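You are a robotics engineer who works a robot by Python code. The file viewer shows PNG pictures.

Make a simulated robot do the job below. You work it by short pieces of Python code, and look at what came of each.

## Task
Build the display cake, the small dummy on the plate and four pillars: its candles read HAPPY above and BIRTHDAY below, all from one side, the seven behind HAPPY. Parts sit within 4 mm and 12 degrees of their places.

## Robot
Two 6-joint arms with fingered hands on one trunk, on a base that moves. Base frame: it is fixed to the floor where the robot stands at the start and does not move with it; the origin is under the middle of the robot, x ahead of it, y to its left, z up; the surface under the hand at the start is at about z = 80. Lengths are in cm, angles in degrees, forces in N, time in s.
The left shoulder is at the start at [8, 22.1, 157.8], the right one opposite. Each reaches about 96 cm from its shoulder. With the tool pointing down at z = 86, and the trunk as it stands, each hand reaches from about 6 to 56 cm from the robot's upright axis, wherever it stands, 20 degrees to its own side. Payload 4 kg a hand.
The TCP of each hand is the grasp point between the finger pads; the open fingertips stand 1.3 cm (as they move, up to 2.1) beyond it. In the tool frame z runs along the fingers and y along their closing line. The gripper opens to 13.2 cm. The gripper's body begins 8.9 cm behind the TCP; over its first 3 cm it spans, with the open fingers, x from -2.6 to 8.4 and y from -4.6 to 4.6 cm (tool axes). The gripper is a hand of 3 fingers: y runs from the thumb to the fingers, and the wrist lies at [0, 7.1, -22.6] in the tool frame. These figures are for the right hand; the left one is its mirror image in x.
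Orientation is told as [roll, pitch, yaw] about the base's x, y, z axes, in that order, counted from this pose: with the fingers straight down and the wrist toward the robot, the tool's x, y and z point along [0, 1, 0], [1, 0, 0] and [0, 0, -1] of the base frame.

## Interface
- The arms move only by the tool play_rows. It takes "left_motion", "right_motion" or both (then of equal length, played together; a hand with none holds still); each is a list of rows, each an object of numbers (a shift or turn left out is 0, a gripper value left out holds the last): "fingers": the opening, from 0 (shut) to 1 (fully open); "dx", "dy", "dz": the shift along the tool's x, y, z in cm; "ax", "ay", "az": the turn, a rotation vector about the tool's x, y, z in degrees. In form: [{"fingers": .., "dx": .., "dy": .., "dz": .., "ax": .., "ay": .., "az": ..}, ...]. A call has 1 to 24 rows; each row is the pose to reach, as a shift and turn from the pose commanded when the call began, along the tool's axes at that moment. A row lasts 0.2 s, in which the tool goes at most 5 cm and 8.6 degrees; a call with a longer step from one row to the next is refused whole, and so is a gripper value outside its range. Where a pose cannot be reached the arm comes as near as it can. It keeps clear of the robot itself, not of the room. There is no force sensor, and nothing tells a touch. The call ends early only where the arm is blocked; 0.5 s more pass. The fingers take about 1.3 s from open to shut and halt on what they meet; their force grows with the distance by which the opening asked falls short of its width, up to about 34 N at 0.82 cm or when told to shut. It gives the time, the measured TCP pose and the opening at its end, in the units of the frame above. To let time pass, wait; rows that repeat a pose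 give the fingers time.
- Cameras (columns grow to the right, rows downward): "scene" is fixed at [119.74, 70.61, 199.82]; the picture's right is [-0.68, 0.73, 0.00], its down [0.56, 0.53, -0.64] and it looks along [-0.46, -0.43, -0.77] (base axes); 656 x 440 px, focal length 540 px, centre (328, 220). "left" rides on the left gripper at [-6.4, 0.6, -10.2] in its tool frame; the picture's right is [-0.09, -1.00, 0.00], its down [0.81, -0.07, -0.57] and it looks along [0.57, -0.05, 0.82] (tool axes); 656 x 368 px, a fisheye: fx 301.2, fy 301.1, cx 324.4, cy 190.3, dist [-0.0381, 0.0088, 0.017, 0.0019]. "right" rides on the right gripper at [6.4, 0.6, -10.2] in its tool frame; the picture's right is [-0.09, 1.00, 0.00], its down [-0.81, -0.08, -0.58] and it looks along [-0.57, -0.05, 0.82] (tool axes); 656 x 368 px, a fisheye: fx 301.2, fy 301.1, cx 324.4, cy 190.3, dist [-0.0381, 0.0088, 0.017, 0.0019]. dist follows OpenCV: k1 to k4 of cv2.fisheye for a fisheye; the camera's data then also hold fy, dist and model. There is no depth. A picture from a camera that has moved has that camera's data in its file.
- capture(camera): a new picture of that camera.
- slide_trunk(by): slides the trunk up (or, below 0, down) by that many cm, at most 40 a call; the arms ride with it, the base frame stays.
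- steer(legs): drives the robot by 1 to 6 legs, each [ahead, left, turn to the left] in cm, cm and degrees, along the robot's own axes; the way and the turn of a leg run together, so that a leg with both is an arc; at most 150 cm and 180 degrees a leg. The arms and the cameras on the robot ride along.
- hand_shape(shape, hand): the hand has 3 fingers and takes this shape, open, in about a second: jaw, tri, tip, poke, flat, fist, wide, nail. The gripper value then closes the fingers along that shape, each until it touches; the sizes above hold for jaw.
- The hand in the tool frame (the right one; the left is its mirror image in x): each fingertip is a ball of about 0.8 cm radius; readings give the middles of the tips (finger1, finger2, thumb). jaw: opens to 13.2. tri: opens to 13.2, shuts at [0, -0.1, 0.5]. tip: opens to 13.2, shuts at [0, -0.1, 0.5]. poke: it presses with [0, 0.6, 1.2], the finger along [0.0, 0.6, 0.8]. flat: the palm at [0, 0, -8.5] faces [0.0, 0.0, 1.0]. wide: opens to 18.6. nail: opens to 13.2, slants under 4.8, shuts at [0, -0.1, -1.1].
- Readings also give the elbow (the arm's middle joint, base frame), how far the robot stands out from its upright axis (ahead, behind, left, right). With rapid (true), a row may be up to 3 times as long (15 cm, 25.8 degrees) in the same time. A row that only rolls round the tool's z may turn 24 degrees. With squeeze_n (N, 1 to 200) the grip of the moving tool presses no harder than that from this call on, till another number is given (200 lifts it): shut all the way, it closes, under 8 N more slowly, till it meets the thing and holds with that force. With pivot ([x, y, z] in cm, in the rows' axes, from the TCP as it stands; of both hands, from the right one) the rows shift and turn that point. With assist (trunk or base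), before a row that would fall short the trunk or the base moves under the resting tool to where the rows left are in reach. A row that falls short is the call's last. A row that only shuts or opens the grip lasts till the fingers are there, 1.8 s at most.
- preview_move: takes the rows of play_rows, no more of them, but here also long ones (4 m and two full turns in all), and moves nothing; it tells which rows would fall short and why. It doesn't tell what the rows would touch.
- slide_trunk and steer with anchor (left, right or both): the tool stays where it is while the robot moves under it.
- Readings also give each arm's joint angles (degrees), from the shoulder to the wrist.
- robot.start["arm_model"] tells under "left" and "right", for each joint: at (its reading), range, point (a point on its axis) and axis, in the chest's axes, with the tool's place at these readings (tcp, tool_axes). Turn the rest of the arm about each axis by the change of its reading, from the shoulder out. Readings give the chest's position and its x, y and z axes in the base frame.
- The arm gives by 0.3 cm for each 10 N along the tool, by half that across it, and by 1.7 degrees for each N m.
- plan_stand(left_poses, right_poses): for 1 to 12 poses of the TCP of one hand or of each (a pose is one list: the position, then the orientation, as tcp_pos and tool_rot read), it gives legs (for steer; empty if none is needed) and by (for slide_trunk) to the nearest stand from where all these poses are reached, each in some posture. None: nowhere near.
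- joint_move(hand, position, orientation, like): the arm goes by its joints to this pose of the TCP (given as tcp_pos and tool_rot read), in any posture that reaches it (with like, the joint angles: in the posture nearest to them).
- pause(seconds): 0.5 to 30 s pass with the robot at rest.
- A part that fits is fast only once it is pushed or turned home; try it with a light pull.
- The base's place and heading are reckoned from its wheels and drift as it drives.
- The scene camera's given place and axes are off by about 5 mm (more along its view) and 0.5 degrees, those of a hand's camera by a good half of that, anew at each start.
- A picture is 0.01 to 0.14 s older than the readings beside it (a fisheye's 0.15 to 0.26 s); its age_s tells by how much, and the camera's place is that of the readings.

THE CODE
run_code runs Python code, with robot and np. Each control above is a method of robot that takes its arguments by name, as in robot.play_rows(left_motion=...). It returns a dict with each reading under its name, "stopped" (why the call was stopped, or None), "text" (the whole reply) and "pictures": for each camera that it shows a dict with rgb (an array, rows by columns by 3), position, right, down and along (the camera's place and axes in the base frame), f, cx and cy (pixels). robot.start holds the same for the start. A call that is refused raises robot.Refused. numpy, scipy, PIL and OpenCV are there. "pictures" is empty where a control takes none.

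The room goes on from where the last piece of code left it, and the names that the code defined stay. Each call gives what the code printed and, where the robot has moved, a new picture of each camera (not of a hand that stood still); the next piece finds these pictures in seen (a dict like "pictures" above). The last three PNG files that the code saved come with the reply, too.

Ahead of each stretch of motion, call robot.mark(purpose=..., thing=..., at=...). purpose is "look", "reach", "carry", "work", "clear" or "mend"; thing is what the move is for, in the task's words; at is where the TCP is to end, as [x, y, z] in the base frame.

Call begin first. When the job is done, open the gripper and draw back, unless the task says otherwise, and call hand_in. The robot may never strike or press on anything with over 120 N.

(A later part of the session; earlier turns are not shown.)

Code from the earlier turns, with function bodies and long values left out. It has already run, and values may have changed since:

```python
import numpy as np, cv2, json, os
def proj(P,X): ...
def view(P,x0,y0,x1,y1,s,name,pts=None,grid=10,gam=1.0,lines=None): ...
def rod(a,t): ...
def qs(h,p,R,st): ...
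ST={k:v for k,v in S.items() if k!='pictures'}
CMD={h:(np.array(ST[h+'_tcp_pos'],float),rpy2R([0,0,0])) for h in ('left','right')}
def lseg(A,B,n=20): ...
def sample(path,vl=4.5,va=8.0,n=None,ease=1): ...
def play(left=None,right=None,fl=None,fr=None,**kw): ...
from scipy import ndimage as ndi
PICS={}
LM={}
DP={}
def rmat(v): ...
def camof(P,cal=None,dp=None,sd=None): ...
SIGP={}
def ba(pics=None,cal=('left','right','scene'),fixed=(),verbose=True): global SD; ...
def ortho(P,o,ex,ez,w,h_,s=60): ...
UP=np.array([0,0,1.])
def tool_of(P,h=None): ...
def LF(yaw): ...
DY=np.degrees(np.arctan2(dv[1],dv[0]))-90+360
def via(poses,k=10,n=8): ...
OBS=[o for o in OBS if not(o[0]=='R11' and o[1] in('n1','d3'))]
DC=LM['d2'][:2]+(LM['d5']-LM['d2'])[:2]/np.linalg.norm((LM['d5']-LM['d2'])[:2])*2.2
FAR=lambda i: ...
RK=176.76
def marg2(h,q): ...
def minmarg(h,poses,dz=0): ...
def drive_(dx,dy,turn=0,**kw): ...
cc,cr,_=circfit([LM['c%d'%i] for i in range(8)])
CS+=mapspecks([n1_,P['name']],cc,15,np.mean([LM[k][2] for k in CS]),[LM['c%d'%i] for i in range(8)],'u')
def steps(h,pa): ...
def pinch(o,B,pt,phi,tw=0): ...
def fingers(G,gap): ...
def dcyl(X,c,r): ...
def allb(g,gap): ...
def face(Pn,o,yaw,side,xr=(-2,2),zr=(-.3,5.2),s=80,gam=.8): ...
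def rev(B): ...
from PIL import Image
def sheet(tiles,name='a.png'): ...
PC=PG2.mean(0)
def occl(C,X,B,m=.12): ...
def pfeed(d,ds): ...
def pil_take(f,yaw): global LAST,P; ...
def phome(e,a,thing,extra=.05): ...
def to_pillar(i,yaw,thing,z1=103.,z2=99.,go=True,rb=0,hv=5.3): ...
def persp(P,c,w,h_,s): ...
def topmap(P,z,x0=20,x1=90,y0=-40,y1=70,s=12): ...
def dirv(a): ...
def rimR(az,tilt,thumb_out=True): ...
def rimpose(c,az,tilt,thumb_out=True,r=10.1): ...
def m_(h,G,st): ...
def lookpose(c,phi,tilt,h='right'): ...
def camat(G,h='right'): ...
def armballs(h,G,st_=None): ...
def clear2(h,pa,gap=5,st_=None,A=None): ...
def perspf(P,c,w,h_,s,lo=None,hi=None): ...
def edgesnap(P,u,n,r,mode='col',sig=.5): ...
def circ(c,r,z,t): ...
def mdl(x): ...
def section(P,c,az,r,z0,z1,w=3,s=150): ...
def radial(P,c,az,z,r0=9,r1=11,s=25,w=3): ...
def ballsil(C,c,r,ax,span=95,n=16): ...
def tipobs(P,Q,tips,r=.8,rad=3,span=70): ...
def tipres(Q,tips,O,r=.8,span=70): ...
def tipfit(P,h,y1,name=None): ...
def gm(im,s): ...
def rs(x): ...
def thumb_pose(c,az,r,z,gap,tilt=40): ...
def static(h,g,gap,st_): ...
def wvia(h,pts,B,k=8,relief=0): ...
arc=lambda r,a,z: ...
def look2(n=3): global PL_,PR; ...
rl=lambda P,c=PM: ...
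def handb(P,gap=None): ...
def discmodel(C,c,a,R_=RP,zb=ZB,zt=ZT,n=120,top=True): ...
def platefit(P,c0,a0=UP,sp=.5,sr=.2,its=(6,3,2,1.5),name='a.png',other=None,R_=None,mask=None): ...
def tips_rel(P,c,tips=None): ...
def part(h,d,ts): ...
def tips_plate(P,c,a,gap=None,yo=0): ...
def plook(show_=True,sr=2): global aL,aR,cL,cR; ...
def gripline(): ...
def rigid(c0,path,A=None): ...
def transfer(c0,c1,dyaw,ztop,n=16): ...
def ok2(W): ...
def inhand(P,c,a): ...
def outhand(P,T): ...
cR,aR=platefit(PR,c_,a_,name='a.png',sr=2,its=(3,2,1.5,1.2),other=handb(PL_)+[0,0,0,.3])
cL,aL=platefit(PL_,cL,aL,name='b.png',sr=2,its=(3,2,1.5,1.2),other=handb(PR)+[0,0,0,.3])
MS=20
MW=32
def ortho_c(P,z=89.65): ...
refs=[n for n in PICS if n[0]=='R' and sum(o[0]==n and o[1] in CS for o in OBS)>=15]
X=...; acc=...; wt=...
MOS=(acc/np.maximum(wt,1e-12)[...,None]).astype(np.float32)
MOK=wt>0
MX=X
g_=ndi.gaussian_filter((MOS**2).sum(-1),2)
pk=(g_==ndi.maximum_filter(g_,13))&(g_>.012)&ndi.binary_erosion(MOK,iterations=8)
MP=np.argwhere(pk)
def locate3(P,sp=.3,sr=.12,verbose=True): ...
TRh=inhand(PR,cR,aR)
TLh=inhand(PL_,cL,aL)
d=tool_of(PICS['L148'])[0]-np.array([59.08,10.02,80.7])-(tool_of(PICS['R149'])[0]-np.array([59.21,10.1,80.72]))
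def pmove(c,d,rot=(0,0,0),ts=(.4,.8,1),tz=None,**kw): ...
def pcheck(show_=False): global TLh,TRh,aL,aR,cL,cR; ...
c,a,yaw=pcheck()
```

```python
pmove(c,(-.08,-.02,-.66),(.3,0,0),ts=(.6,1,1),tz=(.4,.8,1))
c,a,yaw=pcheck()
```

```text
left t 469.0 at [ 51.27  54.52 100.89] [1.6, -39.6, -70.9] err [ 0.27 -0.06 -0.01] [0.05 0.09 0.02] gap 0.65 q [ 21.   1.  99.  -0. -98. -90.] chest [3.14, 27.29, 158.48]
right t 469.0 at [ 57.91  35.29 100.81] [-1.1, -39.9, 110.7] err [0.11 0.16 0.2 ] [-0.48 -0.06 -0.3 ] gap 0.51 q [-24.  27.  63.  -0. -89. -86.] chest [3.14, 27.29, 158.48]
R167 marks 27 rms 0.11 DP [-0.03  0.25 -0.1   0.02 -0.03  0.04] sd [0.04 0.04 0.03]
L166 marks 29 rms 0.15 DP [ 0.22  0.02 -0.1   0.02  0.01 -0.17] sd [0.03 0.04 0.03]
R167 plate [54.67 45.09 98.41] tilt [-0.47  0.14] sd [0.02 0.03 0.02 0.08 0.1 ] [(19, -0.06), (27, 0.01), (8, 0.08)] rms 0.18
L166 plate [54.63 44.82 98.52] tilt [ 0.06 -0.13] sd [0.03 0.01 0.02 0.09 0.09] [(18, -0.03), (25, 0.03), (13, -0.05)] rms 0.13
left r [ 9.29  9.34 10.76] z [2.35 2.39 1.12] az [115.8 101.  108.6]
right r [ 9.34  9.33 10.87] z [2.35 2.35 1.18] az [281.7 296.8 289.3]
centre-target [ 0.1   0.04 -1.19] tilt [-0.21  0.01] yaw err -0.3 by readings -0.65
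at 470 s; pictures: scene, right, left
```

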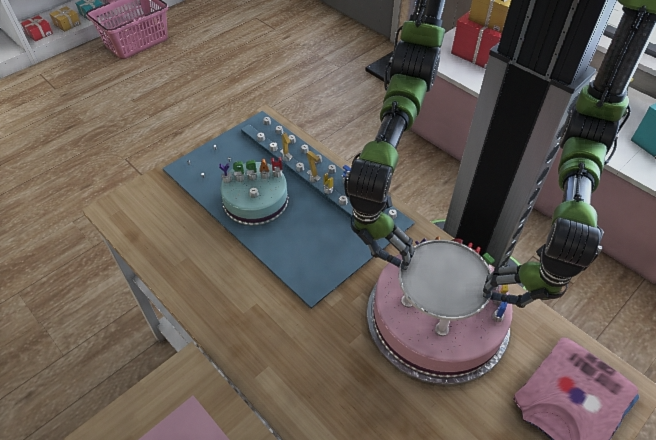

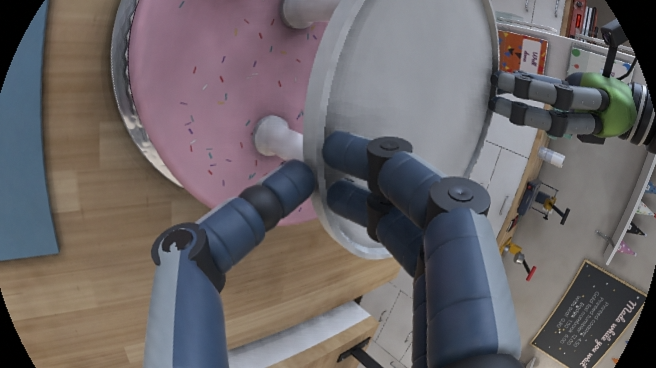

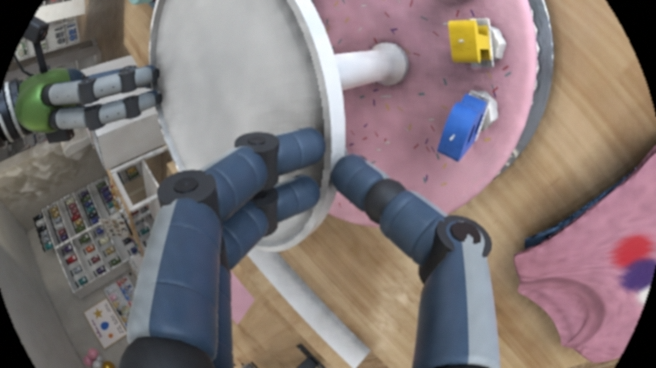

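```python
o7=FAR(4)+LF(RK)@[0.05,-0.2,0]
for n,P_ in PICS.items():
    if n[0] not in'RL' : continue
    Q=camof(P_);X=np.array([o7+UP*z for z in (0,8.5)]);u=proj(Q,X);d=X-Q['position']
    v=(u[:,0]>15)&(u[:,0]<640)&(u[:,1]>5)&(u[:,1]<363)&(d@Q['along']>0)
    if v.all() and np.linalg.norm(d[0])<30:
        w=-d.mean(0)/np.linalg.norm(d.mean(0));print(n,'%.0f'%np.linalg.norm(d[0]),(w@LF(RK)).round(1),occl(Q['position'],X,fingers(tool_of(P_),2.5),0).astype(int),end=' | ')
```

```text
R12 28 [0.4 0.7 0.6] [0 0] | R13 28 [0.4 0.7 0.6] [0 0] | R14 27 [0.4 0.7 0.6] [0 0] | R15 26 [0.4 0.7 0.5] [0 0] | R17 29 [0.6 0.2 0.8] [0 0] | R19 28 [0.6 0.2 0.8] [0 0] | R20 22 [ 0.7 -0.   0.7] [0 0] | R23 29 [0.5 0.7 0.6] [0 0] | R24 28 [0.5 0.7 0.5] [0 0] | R36 20 [ 0.5 -0.5  0.7] [0 0] | R54 27 [ 0.8 -0.3  0.5] [0 0] | R95 22 [ 0.8 -0.4  0.3] [0 1] | R96 20 [ 0.9 -0.4  0.1] [1 1] | R97 20 [ 0.9 -0.4  0.1] [1 1] |
at 470 s; pictures: none, as the robot has not moved
```

```python
sheet([[face(n,o7,RK,sd,(-3,3),(-.5,9.5),55) for n,sd in (('R14',1),('R24',1),('R36',-1),('R37',-1))]],'a.png')
view(PICS['R20'],200,0,460,200,4,'b.png',gam=.8)
```

```text
at 470 s; pictures: a.png, b.png
```

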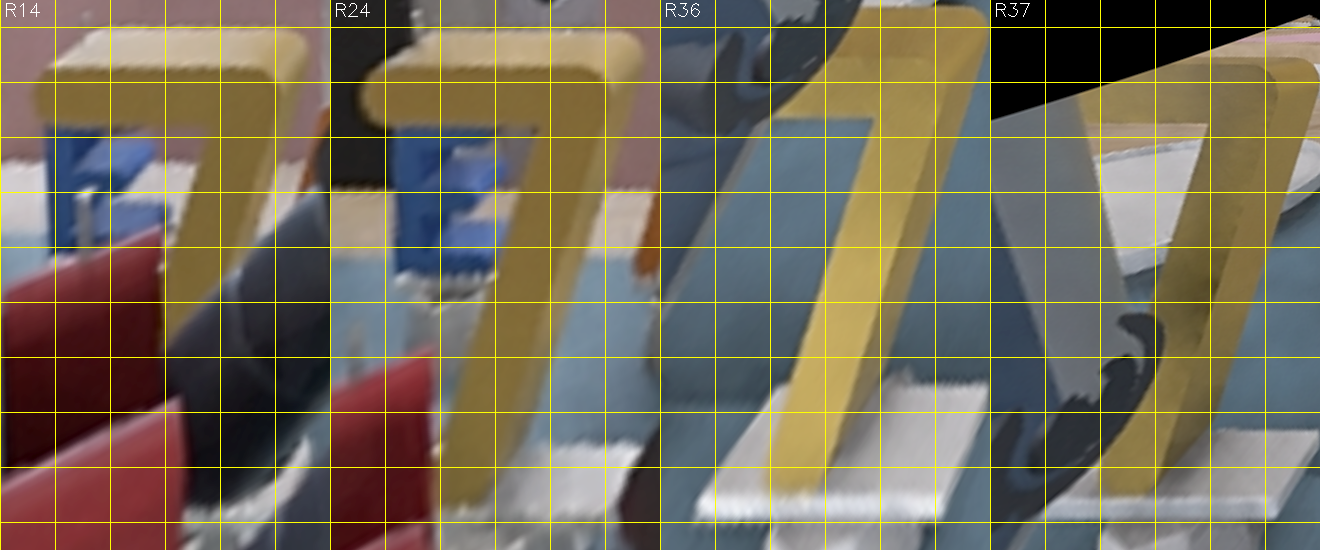

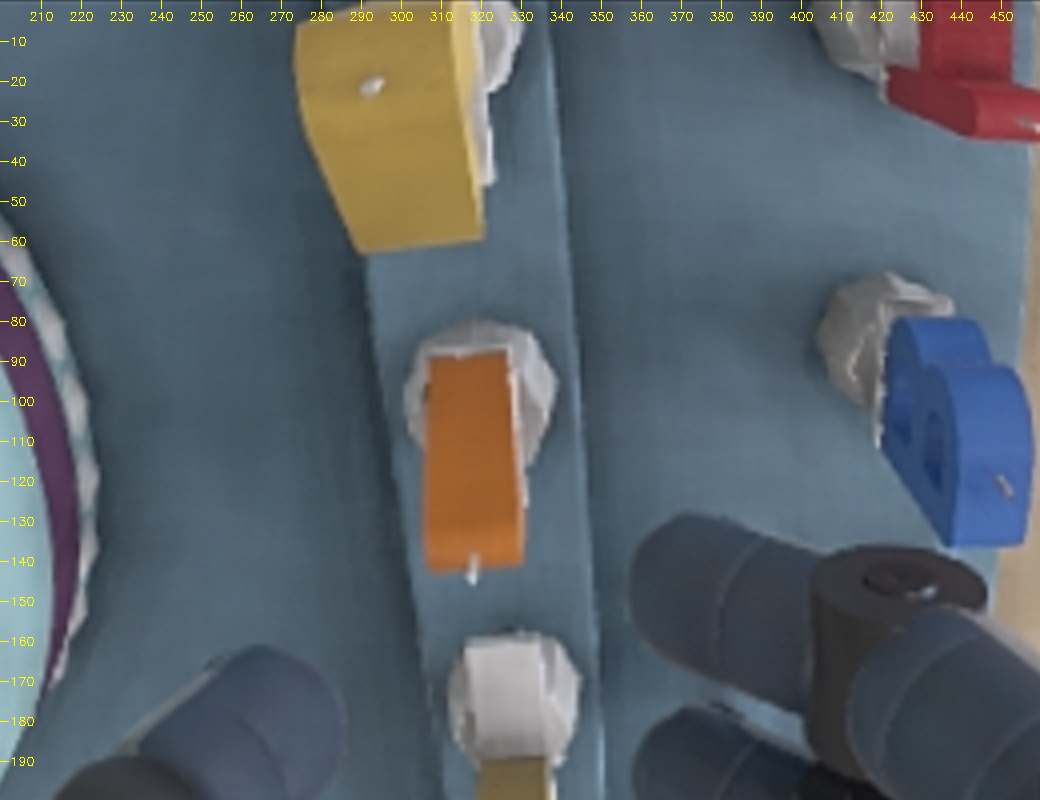

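```python
pt7=(.3,0,7.82)
print('SEVEN')
for by,cz in ((14,137),(14,146),(14,155),(6,146),(20,146),(27,146)):
    st_=(1.3+.056*by,by,0,cz)
    for rv_ in (0,1):
        for tw in (0,28,-28):
            good=[]
            for phi in (range(-10,11,10) if tw==0 else range(-50,51,10)):
                ms=[];j6=[]
                for o,y in ((o7,RK),(LM['d5'],DY)):
                    B=rev(LF(y)) if rv_ else LF(y);G=pinch(o,B,np.array(pt7)*([-1,-1,1] if rv_ else 1),phi,tw)
                    for d in (0,4):
                        q=qs('right',G[0]+UP*d,G[1],st_);ms.append(-99 if not q else marg2('right',q[0]))
                    j6.append(int(q[0][5]) if q else 0)
                if min(ms)>=3: good.append((phi,int(min(ms)),j6))
            if good: print(by,cz,'rev',rv_,'tw',tw,good)
def chuckR(az,tilt,h):
    "closing line level, camera on the lower outer side"
    o=dirv(az);t=np.radians(tilt);z=-UP*np.cos(t)-o*np.sin(t);cam=o*np.cos(t)-UP*np.sin(t);x=cam if h=='right' else -cam;return np.c_[x,np.cross(z,x),z]
print('DUMMY')
for tilt in (30,45,55):
  for by in (8,14,20):
    s='%d by%d'%(tilt,by)
    for psi in (105,117,130):
        s+=' || %d'%psi
        for c,ps,czs in ((np.r_[DC[:2],86],psi,(130,137)),(np.r_[PC[:2],105.2],psi-55,(150,157))):
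            for h,az in (('left',ps),('right',ps+180)):
                s+=' %s%s'%(h[0],[m_(h,(c+dirv(az)*9.6,chuckR(az,tilt,h)),(1.3+.056*by,by,0,cz)) for cz in czs])
    print(s)
```

```text
SEVEN
14 137 rev 0 tw 28 [(-50, 16, [-153, 143]), (-40, 16, [-152, 143]), (-30, 16, [-152, 145]), (-20, 11, [-151, 148]), (-10, 8, [-151, 151]), (0, 5, [-151, 155]), (10, 4, [-152, 159]), (20, 5, [-152, 163]), (30, 4, [-152, 166])]
14 137 rev 0 tw -28 [(-50, 12, [154, 87]), (-40, 12, [154, 92]), (-30, 8, [154, 97])]
14 146 rev 0 tw 28 [(-50, 19, [-138, 147]), (-40, 22, [-138, 143]), (-30, 24, [-138, 143]), (-20, 23, [-139, 145]), (-10, 19, [-141, 147]), (0, 16, [-144, 150]), (10, 15, [-148, 153]), (20, 15, [-153, 156]), (30, 9, [-157, 159]), (40, 7, [-161, 160]), (50, 4, [-163, 161])]
14 146 rev 0 tw -28 [(-40, 5, [163, 87]), (-30, 9, [160, 91]), (-20, 13, [156, 95]), (-10, 7, [151, 99]), (0, 3, [146, 103])]
14 155 rev 0 tw 0 [(-10, 3, [-168, 114])]
14 155 rev 0 tw 28 [(-40, 26, [-124, 145]), (-30, 30, [-125, 141]), (-20, 30, [-127, 141]), (-10, 28, [-131, 143]), (0, 26, [-137, 145]), (10, 24, [-145, 147]), (20, 16, [-154, 149]), (30, 6, [-162, 151])]
14 155 rev 0 tw -28 [(-30, 3, [165, 84]), (-20, 13, [157, 87]), (-10, 19, [148, 91]), (0, 13, [140, 94]), (10, 8, [133, 96]), (20, 7, [129, 97])]
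6 146 rev 0 tw 0 [(-10, 13, [-158, 130]), (0, 11, [-160, 133]), (10, 6, [-165, 136])]
6 146 rev 0 tw 28 [(-40, 6, [-134, 161]), (-30, 12, [-133, 157]), (-20, 15, [-132, 156]), (-10, 14, [-131, 157]), (0, 12, [-131, 159]), (10, 10, [-132, 161]), (20, 7, [-136, 164]), (30, 5, [-140, 166]), (40, 4, [-146, 167]), (50, 3, [-151, 168])]
6 146 rev 0 tw -28 [(-10, 3, [168, 107]), (0, 8, [163, 110]), (10, 5, [158, 113]), (20, 3, [152, 116])]
20 146 rev 0 tw 0 [(0, 4, [167, 120]), (10, 8, [163, 124])]
20 146 rev 0 tw 28 [(-50, 28, [-140, 125]), (-40, 30, [-141, 129]), (-30, 25, [-143, 133]), (-20, 20, [-147, 137]), (-10, 17, [-151, 140]), (0, 15, [-156, 144]), (10, 10, [-161, 148]), (20, 5, [-165, 151])]
20 146 rev 0 tw -28 [(-50, 10, [156, 74]), (-40, 16, [152, 79]), (-30, 17, [148, 84]), (-20, 10, [143, 89]), (-10, 4, [139, 94])]
27 146 rev 0 tw 0 [(-10, 7, [156, 109]), (0, 11, [154, 113]), (10, 7, [153, 117])]
27 146 rev 0 tw 28 [(-50, 26, [-143, 103]), (-40, 24, [-147, 114]), (-30, 19, [-152, 122]), (-20, 12, [-159, 128]), (-10, 6, [-165, 133])]
27 146 rev 0 tw -28 [(-50, 23, [144, 65]), (-40, 19, [138, 71]), (-30, 15, [132, 76]), (-20, 7, [128, 82])]
DUMMY
30 by8 || 105 l[41, 37] r[14, 22] l[11, 6] r[27, 26] || 117 l[38, 37] r[18, 23] l[14, 15] r[33, 28] || 130 l[28, 36] r[14, 16] l[18, 22] r[33, 29]
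30 by14 || 105 l[37, 32] r[20, 25] l[10, 16] r[25, 32] || 117 l[37, 33] r[17, 19] l[14, 21] r[35, 34] || 130 l[27, 31] r[13, 11] l[18, 26] r[39, 34]
30 by20 || 105 l[32, 27] r[19, 20] l[11, 19] r[26, 34] || 117 l[32, 27] r[16, 12] l[16, 23] r[35, 39] || 130 l[28, 25] r[11, -99] l[15, 23] r[41, 39]
45 by8 || 105 l[42, 37] r[13, 21] l[-99, -99] r[34, 29] || 117 l[40, 39] r[17, 12] l[7, -99] r[36, 31] || 130 l[41, 38] r[10, -99] l[16, 9] r[36, 31]
45 by14 || 105 l[39, 34] r[19, 15] l[9, -99] r[38, 35] || 117 l[40, 35] r[14, 0] l[12, 8] r[41, 36] || 130 l[39, 34] r[-99, -99] l[16, 18] r[41, 36]
45 by20 || 105 l[35, 30] r[15, 4] l[10, 7] r[39, 39] || 117 l[35, 30] r[1, -99] l[13, 17] r[37, 40] || 130 l[33, 28] r[-99, -99] l[13, 23] r[39, 39]
55 by8 || 105 l[42, 37] r[13, 14] l[-99, -99] r[35, 29] || 117 l[40, 38] r[12, -99] l[-99, -99] r[37, 31] || 130 l[41, 38] r[-99, -99] l[9, -99] r[36, 31]
55 by14 || 105 l[39, 34] r[15, 3] l[-99, -99] r[40, 34] || 117 l[40, 35] r[-99, -99] l[8, -99] r[41, 36] || 130 l[39, 34] r[-99, -99] l[15, 9] r[41, 35]
55 by20 || 105 l[35, 30] r[4, -99] l[6, -99] r[38, 39] || 117 l[36, 30] r[-99, -99] l[12, 6] r[37, 40] || 130 l[34, 28] r[-99, -99] l[12, 18] r[39, 39]
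at 470 s; pictures: none, as the robot has not moved
```

```python
DYE=176.95;DZ=99.65+.37-80.8
def dmap(X,c=None,yaw=DYE,dz=DZ): c=PC if c is None else c;return np.r_[c[:2],dz]+rod(UP,np.radians(yaw-DY))@(np.array(X)-np.r_[DC[:2],0])
d5e=dmap(LM['d5']);print(DC,d5e,[dmap(LM['d%d'%i]).round(2) for i in (0,2,4)])
for by,cz in ((10,152),(10,157),(14,147),(14,152),(14,157),(18,152),(18,157)):
    st_=(1.3+.056*by,by,0,cz)
    for tw in (0,28):
        good=[]
        for phi in (range(-10,11,10) if tw==0 else range(-50,51,10)):
            ms=[];j6=[]
            for o,y in ((o7,RK),(d5e,DYE)):
                G=pinch(o,LF(y),pt7,phi,tw);mm=[]
                for d in (0,4):
                    q=qs('right',G[0]+UP*d,G[1],st_);mm.append(-99 if not q else marg2('right',q[0]))
                ms.append(int(min(mm)));j6.append(int(q[0][5]) if q else 0)
            if min(ms)>=3: good.append((phi,ms,j6))
        if good: print(by,cz,'tw',tw,good)
for tilt in (30,40):
  for psi in (105,115):
    for c,ps,cz in ((np.r_[DC[:2],86],psi,134),(np.r_[PC[:2],105.2],psi-55,153.5)):
        print(tilt,psi,[(h,qs(h,c+dirv(az)*9.6,chuckR(az,tilt,h),(2.1,14,0,cz))[0].round(0).tolist()) for h,az in (('left',ps),('right',ps+180))])
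```

```text
[ 57.51 -16.84] [ 59.16  44.72 108.74] [array([ 52.76,  52.25, 108.74]), array([ 52.39,  45.07, 108.74]), array([ 52.02,  37.91, 108.73])]
10 152 tw 28 [(20, [24, 14], [-144, -95]), (30, [18, 20], [-152, -94]), (40, [8, 24], [-158, -92]), (50, [3, 27], [-164, -89])]
10 157 tw 28 [(20, [27, 10], [-144, -92]), (30, [15, 18], [-154, -92]), (40, [5, 22], [-163, -90])]
14 147 tw 28 [(0, [17, 4], [-143, -102]), (10, [16, 15], [-148, -104]), (20, [17, 17], [-153, -103]), (30, [8, 20], [-158, -100]), (40, [6, 24], [-161, -96]), (50, [3, 30], [-164, -93])]
14 152 tw 28 [(10, [24, 14], [-146, -101]), (20, [17, 21], [-154, -100]), (30, [8, 25], [-161, -98])]
14 157 tw 28 [(10, [27, 11], [-144, -98]), (20, [16, 18], [-154, -98]), (30, [5, 23], [-163, -96])]
18 152 tw 0 [(10, [4, 27], [163, -132])]
18 152 tw 28 [(0, [23, 13], [-148, -108]), (10, [15, 16], [-156, -107]), (20, [7, 18], [-163, -104])]
18 157 tw 0 [(10, [5, 25], [160, -129])]
18 157 tw 28 [(0, [26, 10], [-145, -103]), (10, [16, 19], [-155, -103]), (20, [5, 23], [-164, -102])]
30 105 [('left', [-45.0, 18.0, 88.0, -24.0, -64.0, -107.0]), ('right', [34.0, 28.0, 73.0, 47.0, -90.0, 147.0])]
30 105 [('left', [29.0, 37.0, 58.0, 48.0, -101.0, 129.0]), ('right', [-59.0, 17.0, 89.0, -44.0, -85.0, -75.0])]
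30 115 [('left', [-49.0, 18.0, 89.0, -33.0, -71.0, -94.0]), ('right', [32.0, 33.0, 64.0, 48.0, -93.0, 139.0])]
30 115 [('left', [32.0, 31.0, 67.0, 49.0, -98.0, 136.0]), ('right', [-54.0, 15.0, 92.0, -38.0, -77.0, -86.0])]
40 105 [('left', [-43.0, 13.0, 91.0, -20.0, -54.0, -103.0]), ('right', [36.0, 32.0, 62.0, 54.0, -92.0, 147.0])]
40 105 [('left', [30.0, 45.0, 38.0, 52.0, -101.0, 127.0]), ('right', [-59.0, 12.0, 93.0, -47.0, -77.0, -66.0])]
40 115 [('left', [-48.0, 12.0, 92.0, -33.0, -61.0, -87.0]), ('right', [33.0, 40.0, 49.0, 54.0, -94.0, 138.0])]
40 115 [('left', [34.0, 38.0, 52.0, 54.0, -99.0, 136.0]), ('right', [-54.0, 10.0, 95.0, -39.0, -67.0, -78.0])]
at 470 s; pictures: none, as the robot has not moved
```

```python
def chordR(az,sig,tau):
    n=-dirv(az);t=np.cross(UP,dirv(az));s,u=np.radians([sig,tau]);y=t*np.cos(s)+UP*np.sin(s);p=np.cross(y,n);p*=-np.sign(p[2]);z=n*np.sin(u)+p*np.cos(u);return np.c_[np.cross(y,z),y,z]
def track(h,Rf,psi,b0,b1,cz0,cz1,n=9,r=10.,zt=85.3):
    ms=[];qq=[]
    for t in np.linspace(0,1,n):
        c=np.r_[DC[:2]+(PC[:2]-DC[:2])*t,zt+(DZ+1)];az=psi-55*t+(0 if h=='left' else 180);by=b0+(b1-b0)*t
        o=qs(h,c+dirv(az)*r,Rf(az),(1.3+.056*by,by,0,cz1))
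        if not o: return -99,None
        ms.append(marg2(h,o[0]));qq.append(o[0])
    o=qs(h,np.r_[DC[:2],zt]+dirv(psi+(0 if h=='left' else 180))*r,Rf(psi+(0 if h=='left' else 180)),(1.3+.056*b0,b0,0,cz0))
    if not o: return -99,None
    qq=np.array([o[0]]+qq)
    if np.abs(np.diff(qq,axis=0)).max()>70: return -98,None
    return int(min(ms+[marg2(h,o[0])])),qq
for b0,b1 in ((14,14),(5,25),(0,40)):
  for psi in (90,105,120):
    for h in ('left','right'):
        good=[]
        for sig in (-45,-30,0,30,45,60,120,135,150,180,210,225):
            for tau in (15,30,45,60):
                m=max(track(h,lambda az:chordR(az,sig,tau),psi,b0,b1,cz,cz+20)[0] for cz in (130,137))
                if m>=4: good.append((sig,tau,m))
        pm=[(tl,max(track(h,lambda az:rimR(az,tl),psi,b0,b1,cz,cz+20)[0] for cz in (130,137))) for tl in (35,45,55)]
        print((b0,b1),psi,h,good,'P',pm)
```

```text
(14, 14) 90 left [(120, 15, 14), (135, 15, 5)] P [(35, 9), (45, 4), (55, -99)]
(14, 14) 90 right [(45, 15, 7), (60, 15, 11), (60, 30, 14), (60, 45, 9), (60, 60, 5)] P [(35, 0), (45, 8), (55, 10)]
(14, 14) 105 left [(120, 15, 14), (120, 30, 9), (135, 15, 5)] P [(35, 8), (45, 11), (55, 2)]
(14, 14) 105 right [(45, 15, 6), (60, 15, 19), (60, 30, 12), (60, 45, 8)] P [(35, 2), (45, 9), (55, 8)]
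(14, 14) 120 left [(120, 15, 15), (120, 30, 10), (120, 45, 5), (135, 15, 5)] P [(35, 4), (45, 9), (55, 7)]
(14, 14) 120 right [(45, 15, 6), (60, 15, 17), (60, 30, 11)] P [(35, 4), (45, 8), (55, 1)]
(5, 25) 90 left [(120, 15, 13), (120, 30, 9), (135, 15, 5)] P [(35, 11), (45, 14), (55, 5)]
(5, 25) 90 right [(45, 15, 8), (60, 15, 20), (60, 30, 17), (60, 45, 10), (60, 60, 5), (120, 45, 5), (120, 60, 8), (135, 60, 9)] P [(35, 0), (45, 8), (55, 10)]
(5, 25) 105 left [(120, 15, 14), (120, 30, 8), (120, 45, 6), (135, 15, 4)] P [(35, 7), (45, 12), (55, 11)]
(5, 25) 105 right [(45, 15, 6), (60, 15, 21), (60, 30, 13), (60, 45, 8), (60, 60, 5)] P [(35, 0), (45, 9), (55, 11)]
(5, 25) 120 left [(120, 15, 17), (120, 30, 9), (120, 45, 4), (135, 15, 4)] P [(35, 3), (45, 9), (55, 10)]
(5, 25) 120 right [(45, 15, 6), (60, 15, 18), (60, 30, 12), (60, 45, 8)] P [(35, 2), (45, 10), (55, 4)]
(0, 40) 90 left [(-45, 45, 15), (-30, 45, 8), (120, 15, 16), (120, 30, 11), (120, 45, 9), (135, 15, 6)] P [(35, 10), (45, 15), (55, 7)]
(0, 40) 90 right [(45, 15, 9), (45, 30, 5), (60, 15, 18), (60, 30, 20), (60, 45, 13), (60, 60, 7), (120, 45, 5), (120, 60, 9), (135, 45, 8), (135, 60, 14), (150, 60, 7)] P [(35, -1), (45, 8), (55, 11)]
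(0, 40) 105 left [(120, 15, 19), (120, 30, 12), (120, 45, 7), (120, 60, 6), (135, 15, 6)] P [(35, 5), (45, 12), (55, 14)]
(0, 40) 105 right [(45, 15, 7), (60, 15, 22), (60, 30, 15), (60, 45, 9), (60, 60, 6)] P [(35, 0), (45, 8), (55, 11)]
(0, 40) 120 left [(45, 60, 7), (60, 60, 8), (120, 15, 24), (120, 30, 15), (120, 45, 8), (120, 60, 4), (135, 15, 7)] P [(35, 3), (45, 10), (55, 11)]
(0, 40) 120 right [(45, 15, 7), (60, 15, 19), (60, 30, 13), (60, 45, 9)] P [(35, 0), (45, 8), (55, 9)]
at 470 s; pictures: none, as the robot has not moved
```

```python
for psi in (90,100,110,120,130):
    for tl in (42,48,54):
        print(psi,tl,[(cz,[track(h,lambda az:rimR(az,tl),psi,27.16,27.16,cz,cz+dz,r=10.7,zt=85.2)[0] for h in ('left','right')]) for cz,dz in ((128,21),(132,21),(136,21),(132,26))])
for cz in (147,152,157):
    st_=(2.67,27.16,-.8,cz)
    for tw in (28,):
        good=[]
        for phi in range(-50,51,10):
            ms=[];j6=[]
            for o,y in ((o7,RK),(d5e,DYE)):
                G=pinch(o,LF(y),pt7,phi,tw);mm=[]
                for d in (0,4):
                    q=qs('right',G[0]+UP*d,G[1],st_);mm.append(-99 if not q else marg2('right',q[0]))
                ms.append(int(min(mm)));j6.append(int(q[0][5]) if q else 0)
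            good.append((phi,ms,j6))
        print(cz,'tw',tw,good)
```

```text
90 42 [(128, [5, -7]), (132, [10, 0]), (136, [3, 6]), (132, [-99, 8])]
90 48 [(128, [5, -4]), (132, [11, 2]), (136, [7, 3]), (132, [5, 0])]
90 54 [(128, [5, -2]), (132, [8, 2]), (136, [-99, -99]), (132, [-99, -99])]
100 42 [(128, [2, -6]), (132, [8, 0]), (136, [12, 0]), (132, [10, -99])]
100 48 [(128, [2, -4]), (132, [8, -99]), (136, [15, -99]), (132, [13, -99])]
100 54 [(128, [2, -99]), (132, [9, -99]), (136, [9, -99]), (132, [7, -99])]
110 42 [(128, [0, -6]), (132, [5, -99]), (136, [11, -99]), (132, [13, -99])]
110 48 [(128, [0, -99]), (132, [6, -99]), (136, [12, -99]), (132, [14, -99])]
110 54 [(128, [0, -99]), (132, [6, -99]), (136, [13, -99]), (132, [14, -99])]
120 42 [(128, [-2, -99]), (132, [3, -99]), (136, [9, -99]), (132, [11, -99])]
120 48 [(128, [-1, -99]), (132, [4, -99]), (136, [10, -99]), (132, [12, -99])]
120 54 [(128, [0, -99]), (132, [5, -99]), (136, [11, -99]), (132, [13, -99])]
130 42 [(128, [-4, -99]), (132, [2, -99]), (136, [8, -99]), (132, [10, -99])]
130 48 [(128, [-2, -99]), (132, [3, -99]), (136, [9, -99]), (132, [11, -99])]
130 54 [(128, [-2, -99]), (132, [3, -99]), (136, [10, -99]), (132, [11, -99])]
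147 tw 28 [(-50, [30, -99], [-141, 0]), (-40, [25, -99], [-146, 0]), (-30, [20, 6], [-151, -125]), (-20, [13, 5], [-158, -127]), (-10, [6, 5], [-165, -126]), (0, [1, 5], [-170, -123]), (10, [-3, 5], [-174, -120]), (20, [-7, 7], [-176, -115]), (30, [-7, 11], [-177, -111]), (40, [-6, 16], [-177, -106]), (50, [-6, 22], [-176, -102])]
152 tw 28 [(-50, [37, -99], [-133, 0]), (-40, [33, -99], [-138, 0]), (-30, [27, 1], [-144, -119]), (-20, [19, 9], [-152, -122]), (-10, [10, 8], [-161, -122]), (0, [2, 9], [-169, -120]), (10, [-4, 10], [-175, -117]), (20, [-7, 13], [-179, -113]), (30, [-6, 17], [178, -109]), (40, [-5, 22], [177, -105]), (50, [-5, 29], [177, -102])]
157 tw 28 [(-50, [31, -99], [-124, 0]), (-40, [35, -99], [-129, 0]), (-30, [34, -99], [-137, -107]), (-20, [25, 11], [-146, -116]), (-10, [14, 12], [-157, -117]), (0, [3, 13], [-168, -116]), (10, [-6, 15], [-177, -113]), (20, [-5, 18], [177, -110]), (30, [-2, 23], [174, -107]), (40, [0, 29], [172, -104]), (50, [0, 36], [171, -102])]
at 470 s; pictures: none, as the robot has not moved
```

```python
def fing_pose(c,az,r,z,tilt,gap=.1):
    "tool pose with the middle between the two fingertips at radius r and height z from c"
    R=rimR(az,tilt);return np.array(c)+dirv(az)*r+UP*z-R@[0,gap/2+.75,.5],R
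DM=np.r_[DC[:2],80.8];DE=np.r_[PC[:2],80.8+DZ]
def track2(psi,tl,bx,by,cz0,cz1,n=7):
    out=[]
    for h in ('left','right'):
        o=0 if h=='left' else 180;ms=[m_(h,fing_pose(DM,psi+o,r,5.3,tl),(bx,by,-.8,cz0)) for r in (10.1,11.5)]
        for t in np.linspace(0,1,n): ms.append(m_(h,fing_pose(DM+(DE-DM)*[t,t,1]+UP*1.5,psi+o-55*t,10.1,5.3,tl),(bx,by,-.8,cz1)))
        ms.append(m_(h,fing_pose(DE,psi+o-55,12,5.3,tl),(bx,by,-.8,cz1)));out.append(ms)
    return out
res=[]
for by in (11,14,17,20):
  for bx in (1.3+.056*by,-1):
    for psi in (95,105,115):
        for tl in (44,48,52):
            for cz0,cz1 in ((132,153),(135,156),(137.5,158.4),(133,158.4)):
                o=track2(psi,tl,bx,by,cz0,cz1);res.append((min(min(o[0]),min(o[1])),by,round(bx,1),psi,tl,cz0,cz1,o))
res.sort(key=lambda x:-x[0])
for r in res[:14]: print(r)
```

```text
(8, 14, 2.1, 115, 44, 133, 158.4, [[9, 8, 16, 13, 11, 10, 11, 15, 15, 8], [15, 12, 9, 16, 11, 9, 10, 12, 15, 16]])
(8, 20, 2.4, 105, 44, 133, 158.4, [[14, 12, 21, 16, 13, 12, 13, 15, 16, 10], [14, 11, 8, 15, 9, 8, 9, 10, 12, 14]])
(6, 11, 1.9, 115, 44, 135, 156, [[11, 10, 11, 8, 6, 6, 8, 12, 14, 6], [16, 13, 15, 11, 7, 6, 7, 9, 13, 14]])
(6, 14, 2.1, 115, 44, 135, 156, [[12, 11, 12, 9, 7, 6, 7, 11, 17, 12], [13, 10, 13, 12, 7, 6, 6, 8, 11, 12]])
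(6, 14, 2.1, 115, 44, 137.5, 158.4, [[16, 15, 16, 13, 11, 10, 11, 15, 15, 8], [10, 6, 9, 16, 11, 9, 10, 12, 15, 16]])
(5, 17, 2.3, 105, 44, 137.5, 158.4, [[19, 18, 19, 15, 12, 12, 13, 16, 13, 5], [13, 10, 13, 14, 9, 8, 9, 11, 13, 15]])
(5, 17, 2.3, 105, 44, 133, 158.4, [[12, 11, 19, 15, 12, 12, 13, 16, 13, 5], [16, 15, 13, 14, 9, 8, 9, 11, 13, 15]])
(5, 17, 2.3, 115, 44, 135, 156, [[14, 12, 14, 10, 7, 6, 7, 10, 16, 15], [9, 5, 9, 13, 7, 5, 6, 7, 10, 11]])
(4, 14, 2.1, 105, 44, 135, 156, [[13, 12, 13, 10, 8, 8, 9, 14, 13, 4], [17, 17, 18, 9, 5, 5, 6, 8, 11, 12]])
(4, 17, 2.3, 105, 44, 135, 156, [[15, 14, 15, 11, 9, 8, 9, 12, 16, 10], [16, 13, 15, 10, 5, 4, 5, 7, 9, 11]])
(4, 17, 2.3, 115, 44, 133, 158.4, [[10, 9, 18, 13, 11, 10, 11, 14, 18, 12], [12, 8, 4, 17, 11, 9, 9, 11, 13, 15]])
(4, 20, 2.4, 95, 44, 135, 156, [[19, 18, 19, 14, 12, 11, 12, 15, 15, 8], [18, 16, 18, 8, 4, 4, 5, 6, 8, 10]])
(4, 20, 2.4, 105, 44, 135, 156, [[17, 15, 17, 12, 9, 8, 9, 12, 17, 13], [12, 9, 12, 11, 6, 4, 5, 6, 8, 10]])
(4, 20, 2.4, 105, 44, 137.5, 158.4, [[21, 19, 21, 16, 13, 12, 13, 15, 16, 10], [9, 4, 8, 15, 9, 8, 9, 10, 12, 14]])
at 470 s; pictures: none, as the robot has not moved
```

```python
PSD,TLD=107,45;CZ0=134.;BN=np.array([2.3,18.])
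sh_=np.r_[np.array(ST['robot x, y, heading'][:2])-BN,ST['chest position'][2]-CZ0];print(sh_)
GD={h:fing_pose(DM,PSD+o,12.0,5.3,TLD) for h,o in (('left',0),('right',180))}
for h in GD:
    print(h,GD[h][0],m_(h,GD[h],(*BN,-.8,CZ0)));clear2(h,[GD[h]],.1,(*BN,-.8,CZ0),GD[h])
print(track2(PSD,TLD,2.3,18,134,158.4))
Wd={}
for h,az in (('left',110),('right',290)):
    A=CMD[h];B=(GD[h][0]+sh_,GD[h][1]);A1=(A[0]+dirv(az)*.5+UP*1.2,A[1]);A2=(A[0]+dirv(az)*.8+UP*4.2,A[1])
    Wd[h]=[A1,A2]+sample(via([A2,(A2[0]+[0,-3,2.5],A2[1]),B],6),4.8,8,n=13)
    print(h,steps(h,Wd[h]),minmarg(h,Wd[h]))
    X=[allb(g if h=='right' else (g[0],g[1]*[-1,1,1]),2.9) for a,b in zip(Wd[h][:-1],Wd[h][1:]) for g in lseg(a,b,3)];print('plate clearance',min(dcyl(x,np.r_[PC[:2],100.55],10.3) for x in X))
ok2(Wd)
```

```text
[ 0.37  9.16 24.48]
left [53.73 -4.49 85.89] 13
left {'cakeL': (12.0, 0), 'dumL': (6.9, 0), 'num': (4.0, 0), 'dummy': (1.9, 0), 'cake': (12.9, 0), 'pil': (17.7, 0), 'table': (3.4, 0), 'rack': (2.8, 0)}
right [ 61.29 -29.2   85.89] 9
right {'cakeL': (50.1, 0), 'dumL': (3.0, 0), 'num': (11.4, 0), 'dummy': (1.9, 0), 'cake': (50.0, 0), 'pil': (55.5, 0), 'table': (3.4, 0), 'rack': (17.3, 0)}
[[14, 13, 20, 16, 13, 12, 12, 15, 14, 7], [14, 11, 9, 15, 10, 9, 10, 12, 14, 16]]
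left (np.float64(4.303403637642565), np.float64(0.5680076364040896)) (4.8, 6)
plate clearance 1.2137475999610536
right (np.float64(4.617655188391692), np.float64(0.5123301144107687)) (9.1, 14)
plate clearance 1.241521685071972
every row is in reach [(4.8, 6), (9.1, 14)]
at 470 s; pictures: scene
```

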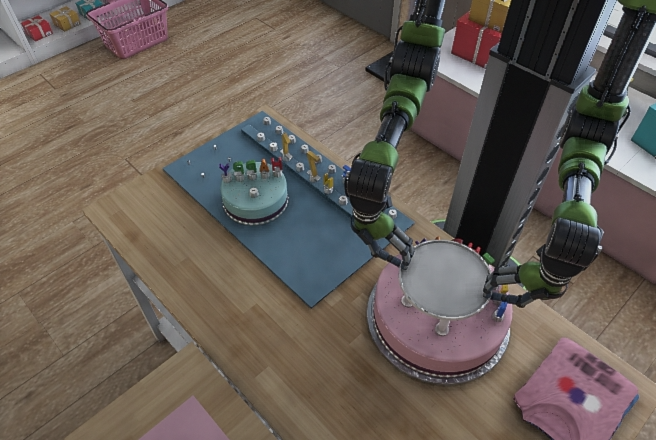

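```python
pmove(c,(-.03,0,-.14),ts=(.6,1))
robot.mark(purpose='clear',thing='plate',at=[float(x) for x in Wd['right'][1][0]])
play(left=part('left',dirv(110)*.25,(.3,.7,1)),right=part('right',dirv(290)*.25,(.3,.7,1)),fl=[.08,.16,.22],fr=[.08,.16,.22])
look2();locate3(PR);locate3(PL_)
cR,aR=platefit(PR,cR,aR,name='a.png',sr=2,its=(4,2.5,1.5,1.2),other=handb(PL_)+[0,0,0,.3]);cL,aL=platefit(PL_,cL,aL,name='b.png',sr=2,its=(4,2.5,1.5,1.2),other=handb(PR)+[0,0,0,.3]);tips_plate(PL_,cL,aL);tips_plate(PR,cR,aR)
print((cR+cL)/2-[54.57,44.95,99.65])
```

```text
left t 470.1 at [ 51.27  54.58 100.97] [1.7, -39.6, -71.0] err [ 0.3  -0.    0.21] [ 0.07  0.02 -0.02] gap 0.65 q [ 21.   1.  99.  -0. -98. -90.] chest [3.11, 27.28, 158.48]
right t 470.1 at [ 57.83  35.36 100.73] [-1.2, -39.9, 110.7] err [0.06 0.23 0.26] [-0.45 -0.13 -0.36] gap 0.51 q [-24.  26.  63.  -0. -89. -86.] chest [3.11, 27.28, 158.48]
left t 472.5 at [ 51.    54.6  100.72] [1.5, -39.9, -70.7] err [ 0.12 -0.22 -0.04] [-0.26  0.07  0.15] gap 2.87 q [ 21.   1.  98.  -0. -98. -90.] chest [3.11, 27.28, 158.48]
right t 472.5 at [ 58.08  35.18 100.67] [-1.2, -40.3, 110.8] err [0.22 0.28 0.2 ] [-0.07  0.01 -0.26] gap 2.93 q [-24.  27.  63.   0. -88. -87.] chest [3.11, 27.28, 158.48]
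R169 marks 26 rms 0.1 DP [-0.12  0.1  -0.18 -0.02 -0.08  0.  ] sd [0.03 0.03 0.03]
  res L168 m85 [-0.94  0.32]
  res L168 m85 [-0.79  0.19]
L168 marks 31 rms 0.21 DP [ 0.27  0.03 -0.13  0.08  0.07 -0.22] sd [0.03 0.04 0.03]
R169 plate [54.61 45.09 98.4 ] tilt [-0.38 -0.06] sd [0.02 0.03 0.01 0.07 0.1 ] [(24, 0.04), (29, -0.05), (13, 0.05)] rms 0.23
L168 plate [54.58 44.81 98.51] tilt [ 0.12 -0.09] sd [0.03 0.01 0.02 0.09 0.07] [(22, 0.0), (27, 0.04), (18, -0.07)] rms 0.15
left r [ 8.17  8.3  11.61] z [2.98 3.12 0.21] az [117.4 100.7 109.2]
right r [ 8.53  8.53 12.03] z [3.04 3.17 0.13] az [280.9 297.2 289.5]
[ 0.03 -0.   -1.2 ]
at 473 s; pictures: scene, right, left, a.png, b.png
```

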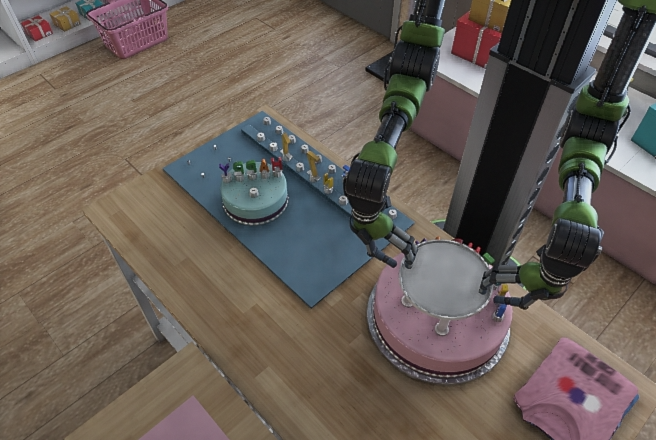

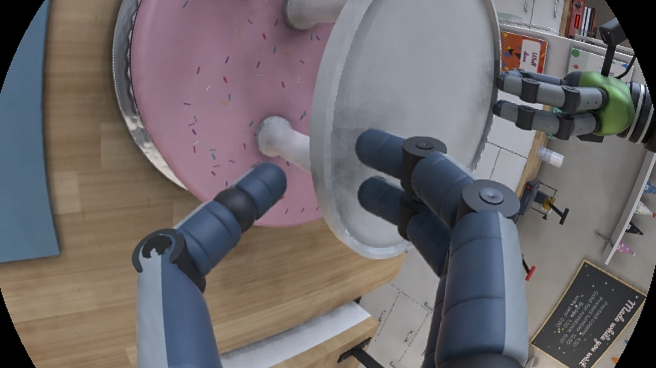

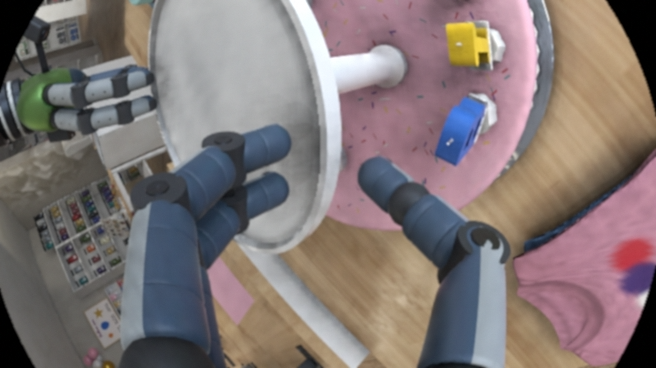

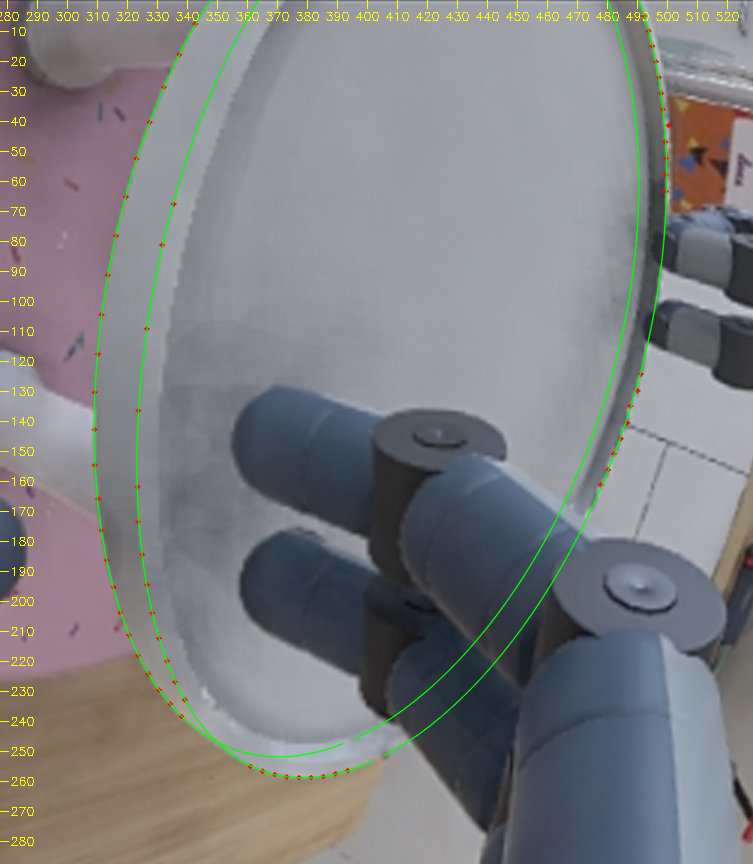

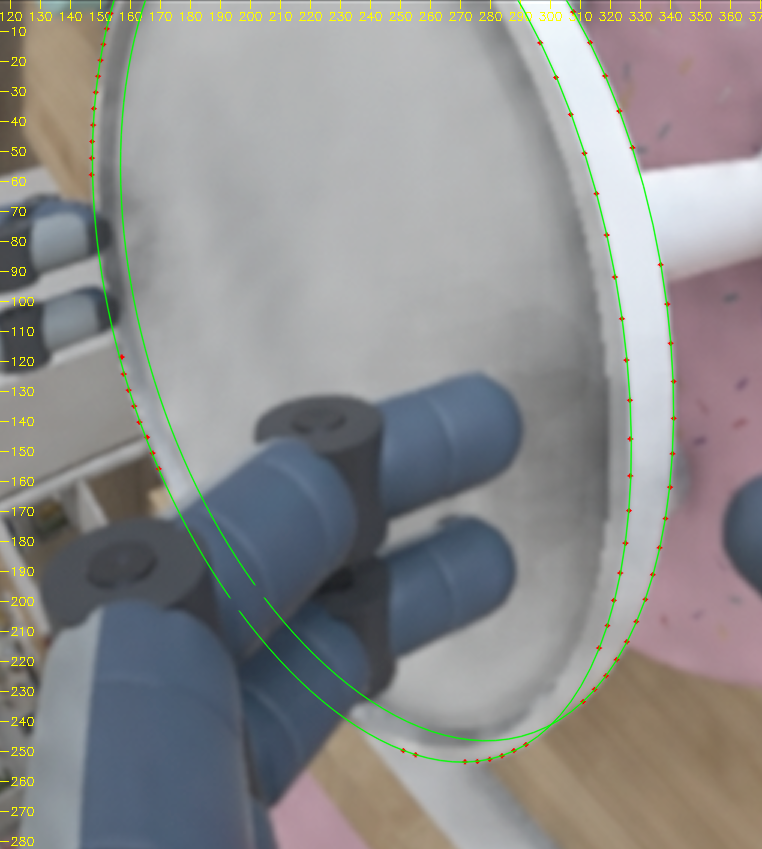

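```python
PLF=np.array([54.60,44.95,98.56]);RP=10.15
Wd={}
for h,az in (('left',110),('right',290)):
    A=CMD[h];B=(GD[h][0]+sh_,GD[h][1]);A1=(A[0]+dirv(az)*.3+UP*1.3,A[1]);A2=(A[0]+dirv(az)*.5+UP*4.4,A[1])
    Wd[h]=[A1,A2]+sample(via([A2,(A2[0]+[1,-3,2.3],A2[1]),((A2[0]+B[0])/2+[2.5,0,0],A2[1]),B],6),4.8,8,n=13)
    print(h,steps(h,Wd[h]),minmarg(h,Wd[h]))
if ok2(Wd):
    robot.mark(purpose='reach',thing='dummy',at=[float(x) for x in fing_pose(DM,PSD+180,10.1,5.3,TLD)[0]])
    fs=[.22]*4+[.18,.14,.1,.05,0]
    play(**Wd,fl=fs,fr=fs,squeeze_n=200)
    C0={h:CMD[h] for h in CMD};b0=np.array(ST['robot x, y, heading'])
    drive_(BN[0]-b0[0],BN[1]-b0[1])
```

```text
left (np.float64(4.313723865158831), np.float64(1.0706154039970681)) (5.9, 5)
right (np.float64(4.63467273886046), np.float64(0.9697323042731614)) (9.0, 14)
every row is in reach [(5.9, 5), (9.0, 14)]
left t 477.3 at [ 54.72   4.34 110.37] [0.3, -45.0, -73.3] err [ 0.62 -0.33  0.  ] [ 0.06 -0.2  -0.09] gap 0.0 q [ -40.   24.   82.    3. -101.  -32.] chest [3.19, 27.01, 158.31]
right t 477.3 at [ 61.34 -19.95 110.17] [0.0, -45.1, 106.8] err [-0.32  0.09 -0.2 ] [ 0.1   0.03 -0.2 ] gap 0.0 q [  32.   47.   42.    3.  -93. -140.] chest [3.19, 27.01, 158.31]
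t 479.3 base [2.41, 17.73, -0.7] [ 61.28 -28.93 110.35] [ 54.43  -4.85 110.26]
at 479 s; pictures: scene, right, left
```

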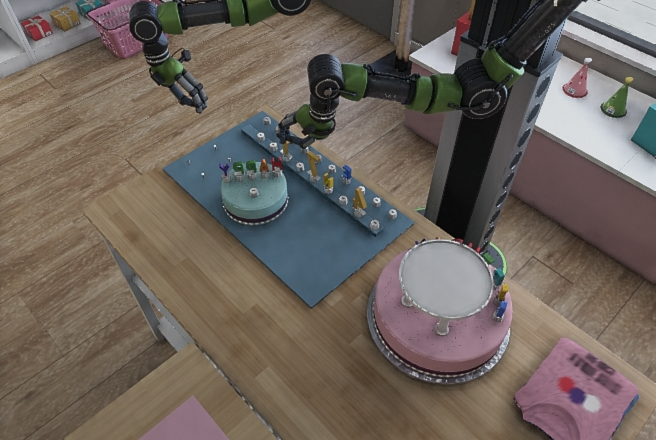

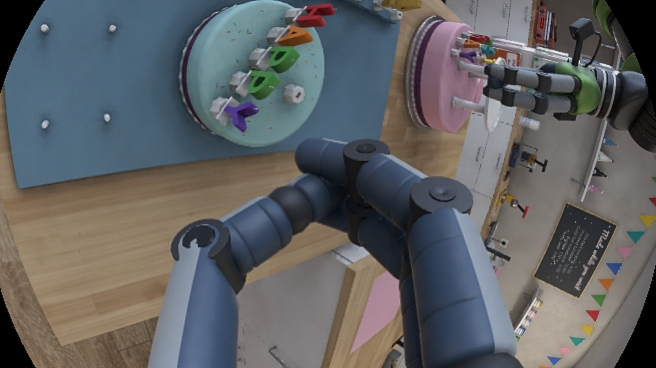

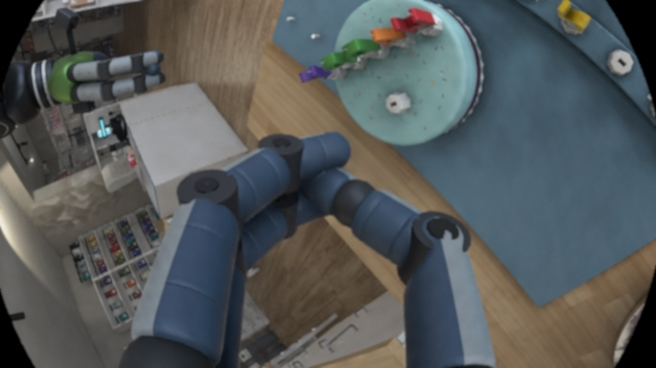

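```python
print(ST['left_fingertips'],ST['right_fingertips'])
look2()
print(ST['left_fingertips'],ST['right_fingertips'])
Image.fromarray(np.hstack([view(PR,230,110,420,260,4,None,gam=.6),view(PL_,30,30,180,130,6,None,gam=.7)])).save('a.png')
def dside(P,c,z0=84.3,w=24,h_=10,s=55):
    Q=camof(P);c=np.r_[c[:2],z0];d=c-Q['position'];ex=np.cross(d,UP);ex/=np.linalg.norm(ex);im=np.ascontiguousarray(ortho(P,c,ex,UP,w,h_,s))
    for a in (-10,-9,9,10): u=int((a+w/2)*s);cv2.line(im,(u,0),(u,im.shape[0]),(255,255,0),1)
    for z in range(80,89): v=int((z0+h_/2-z)*s);cv2.line(im,(0,v),(30,v),(255,255,0),1);cv2.putText(im,str(z),(32,v+4),0,.4,(255,255,0),1)
    return im
sheet([[dside(PICS['R104'],DC)],[dside(PICS['R125'],DC)]],'b.png')
view(PICS['R125'],440,30,656,250,5,'c.png',gam=.8)
```

```text
[[-1.21, -0.17, 0.18], [1.13, -0.07, 0.2], [0.02, 0.37, -0.08]] [[1.29, -0.12, 0.17], [-1.13, -0.18, 0.25], [0.0, 0.29, -0.07]]
[[-1.21, -0.17, 0.18], [1.13, -0.07, 0.2], [0.02, 0.37, -0.08]] [[1.29, -0.12, 0.17], [-1.13, -0.18, 0.25], [0.0, 0.29, -0.07]]
at 480 s; pictures: scene, right, left, a.png, b.png, c.png
```

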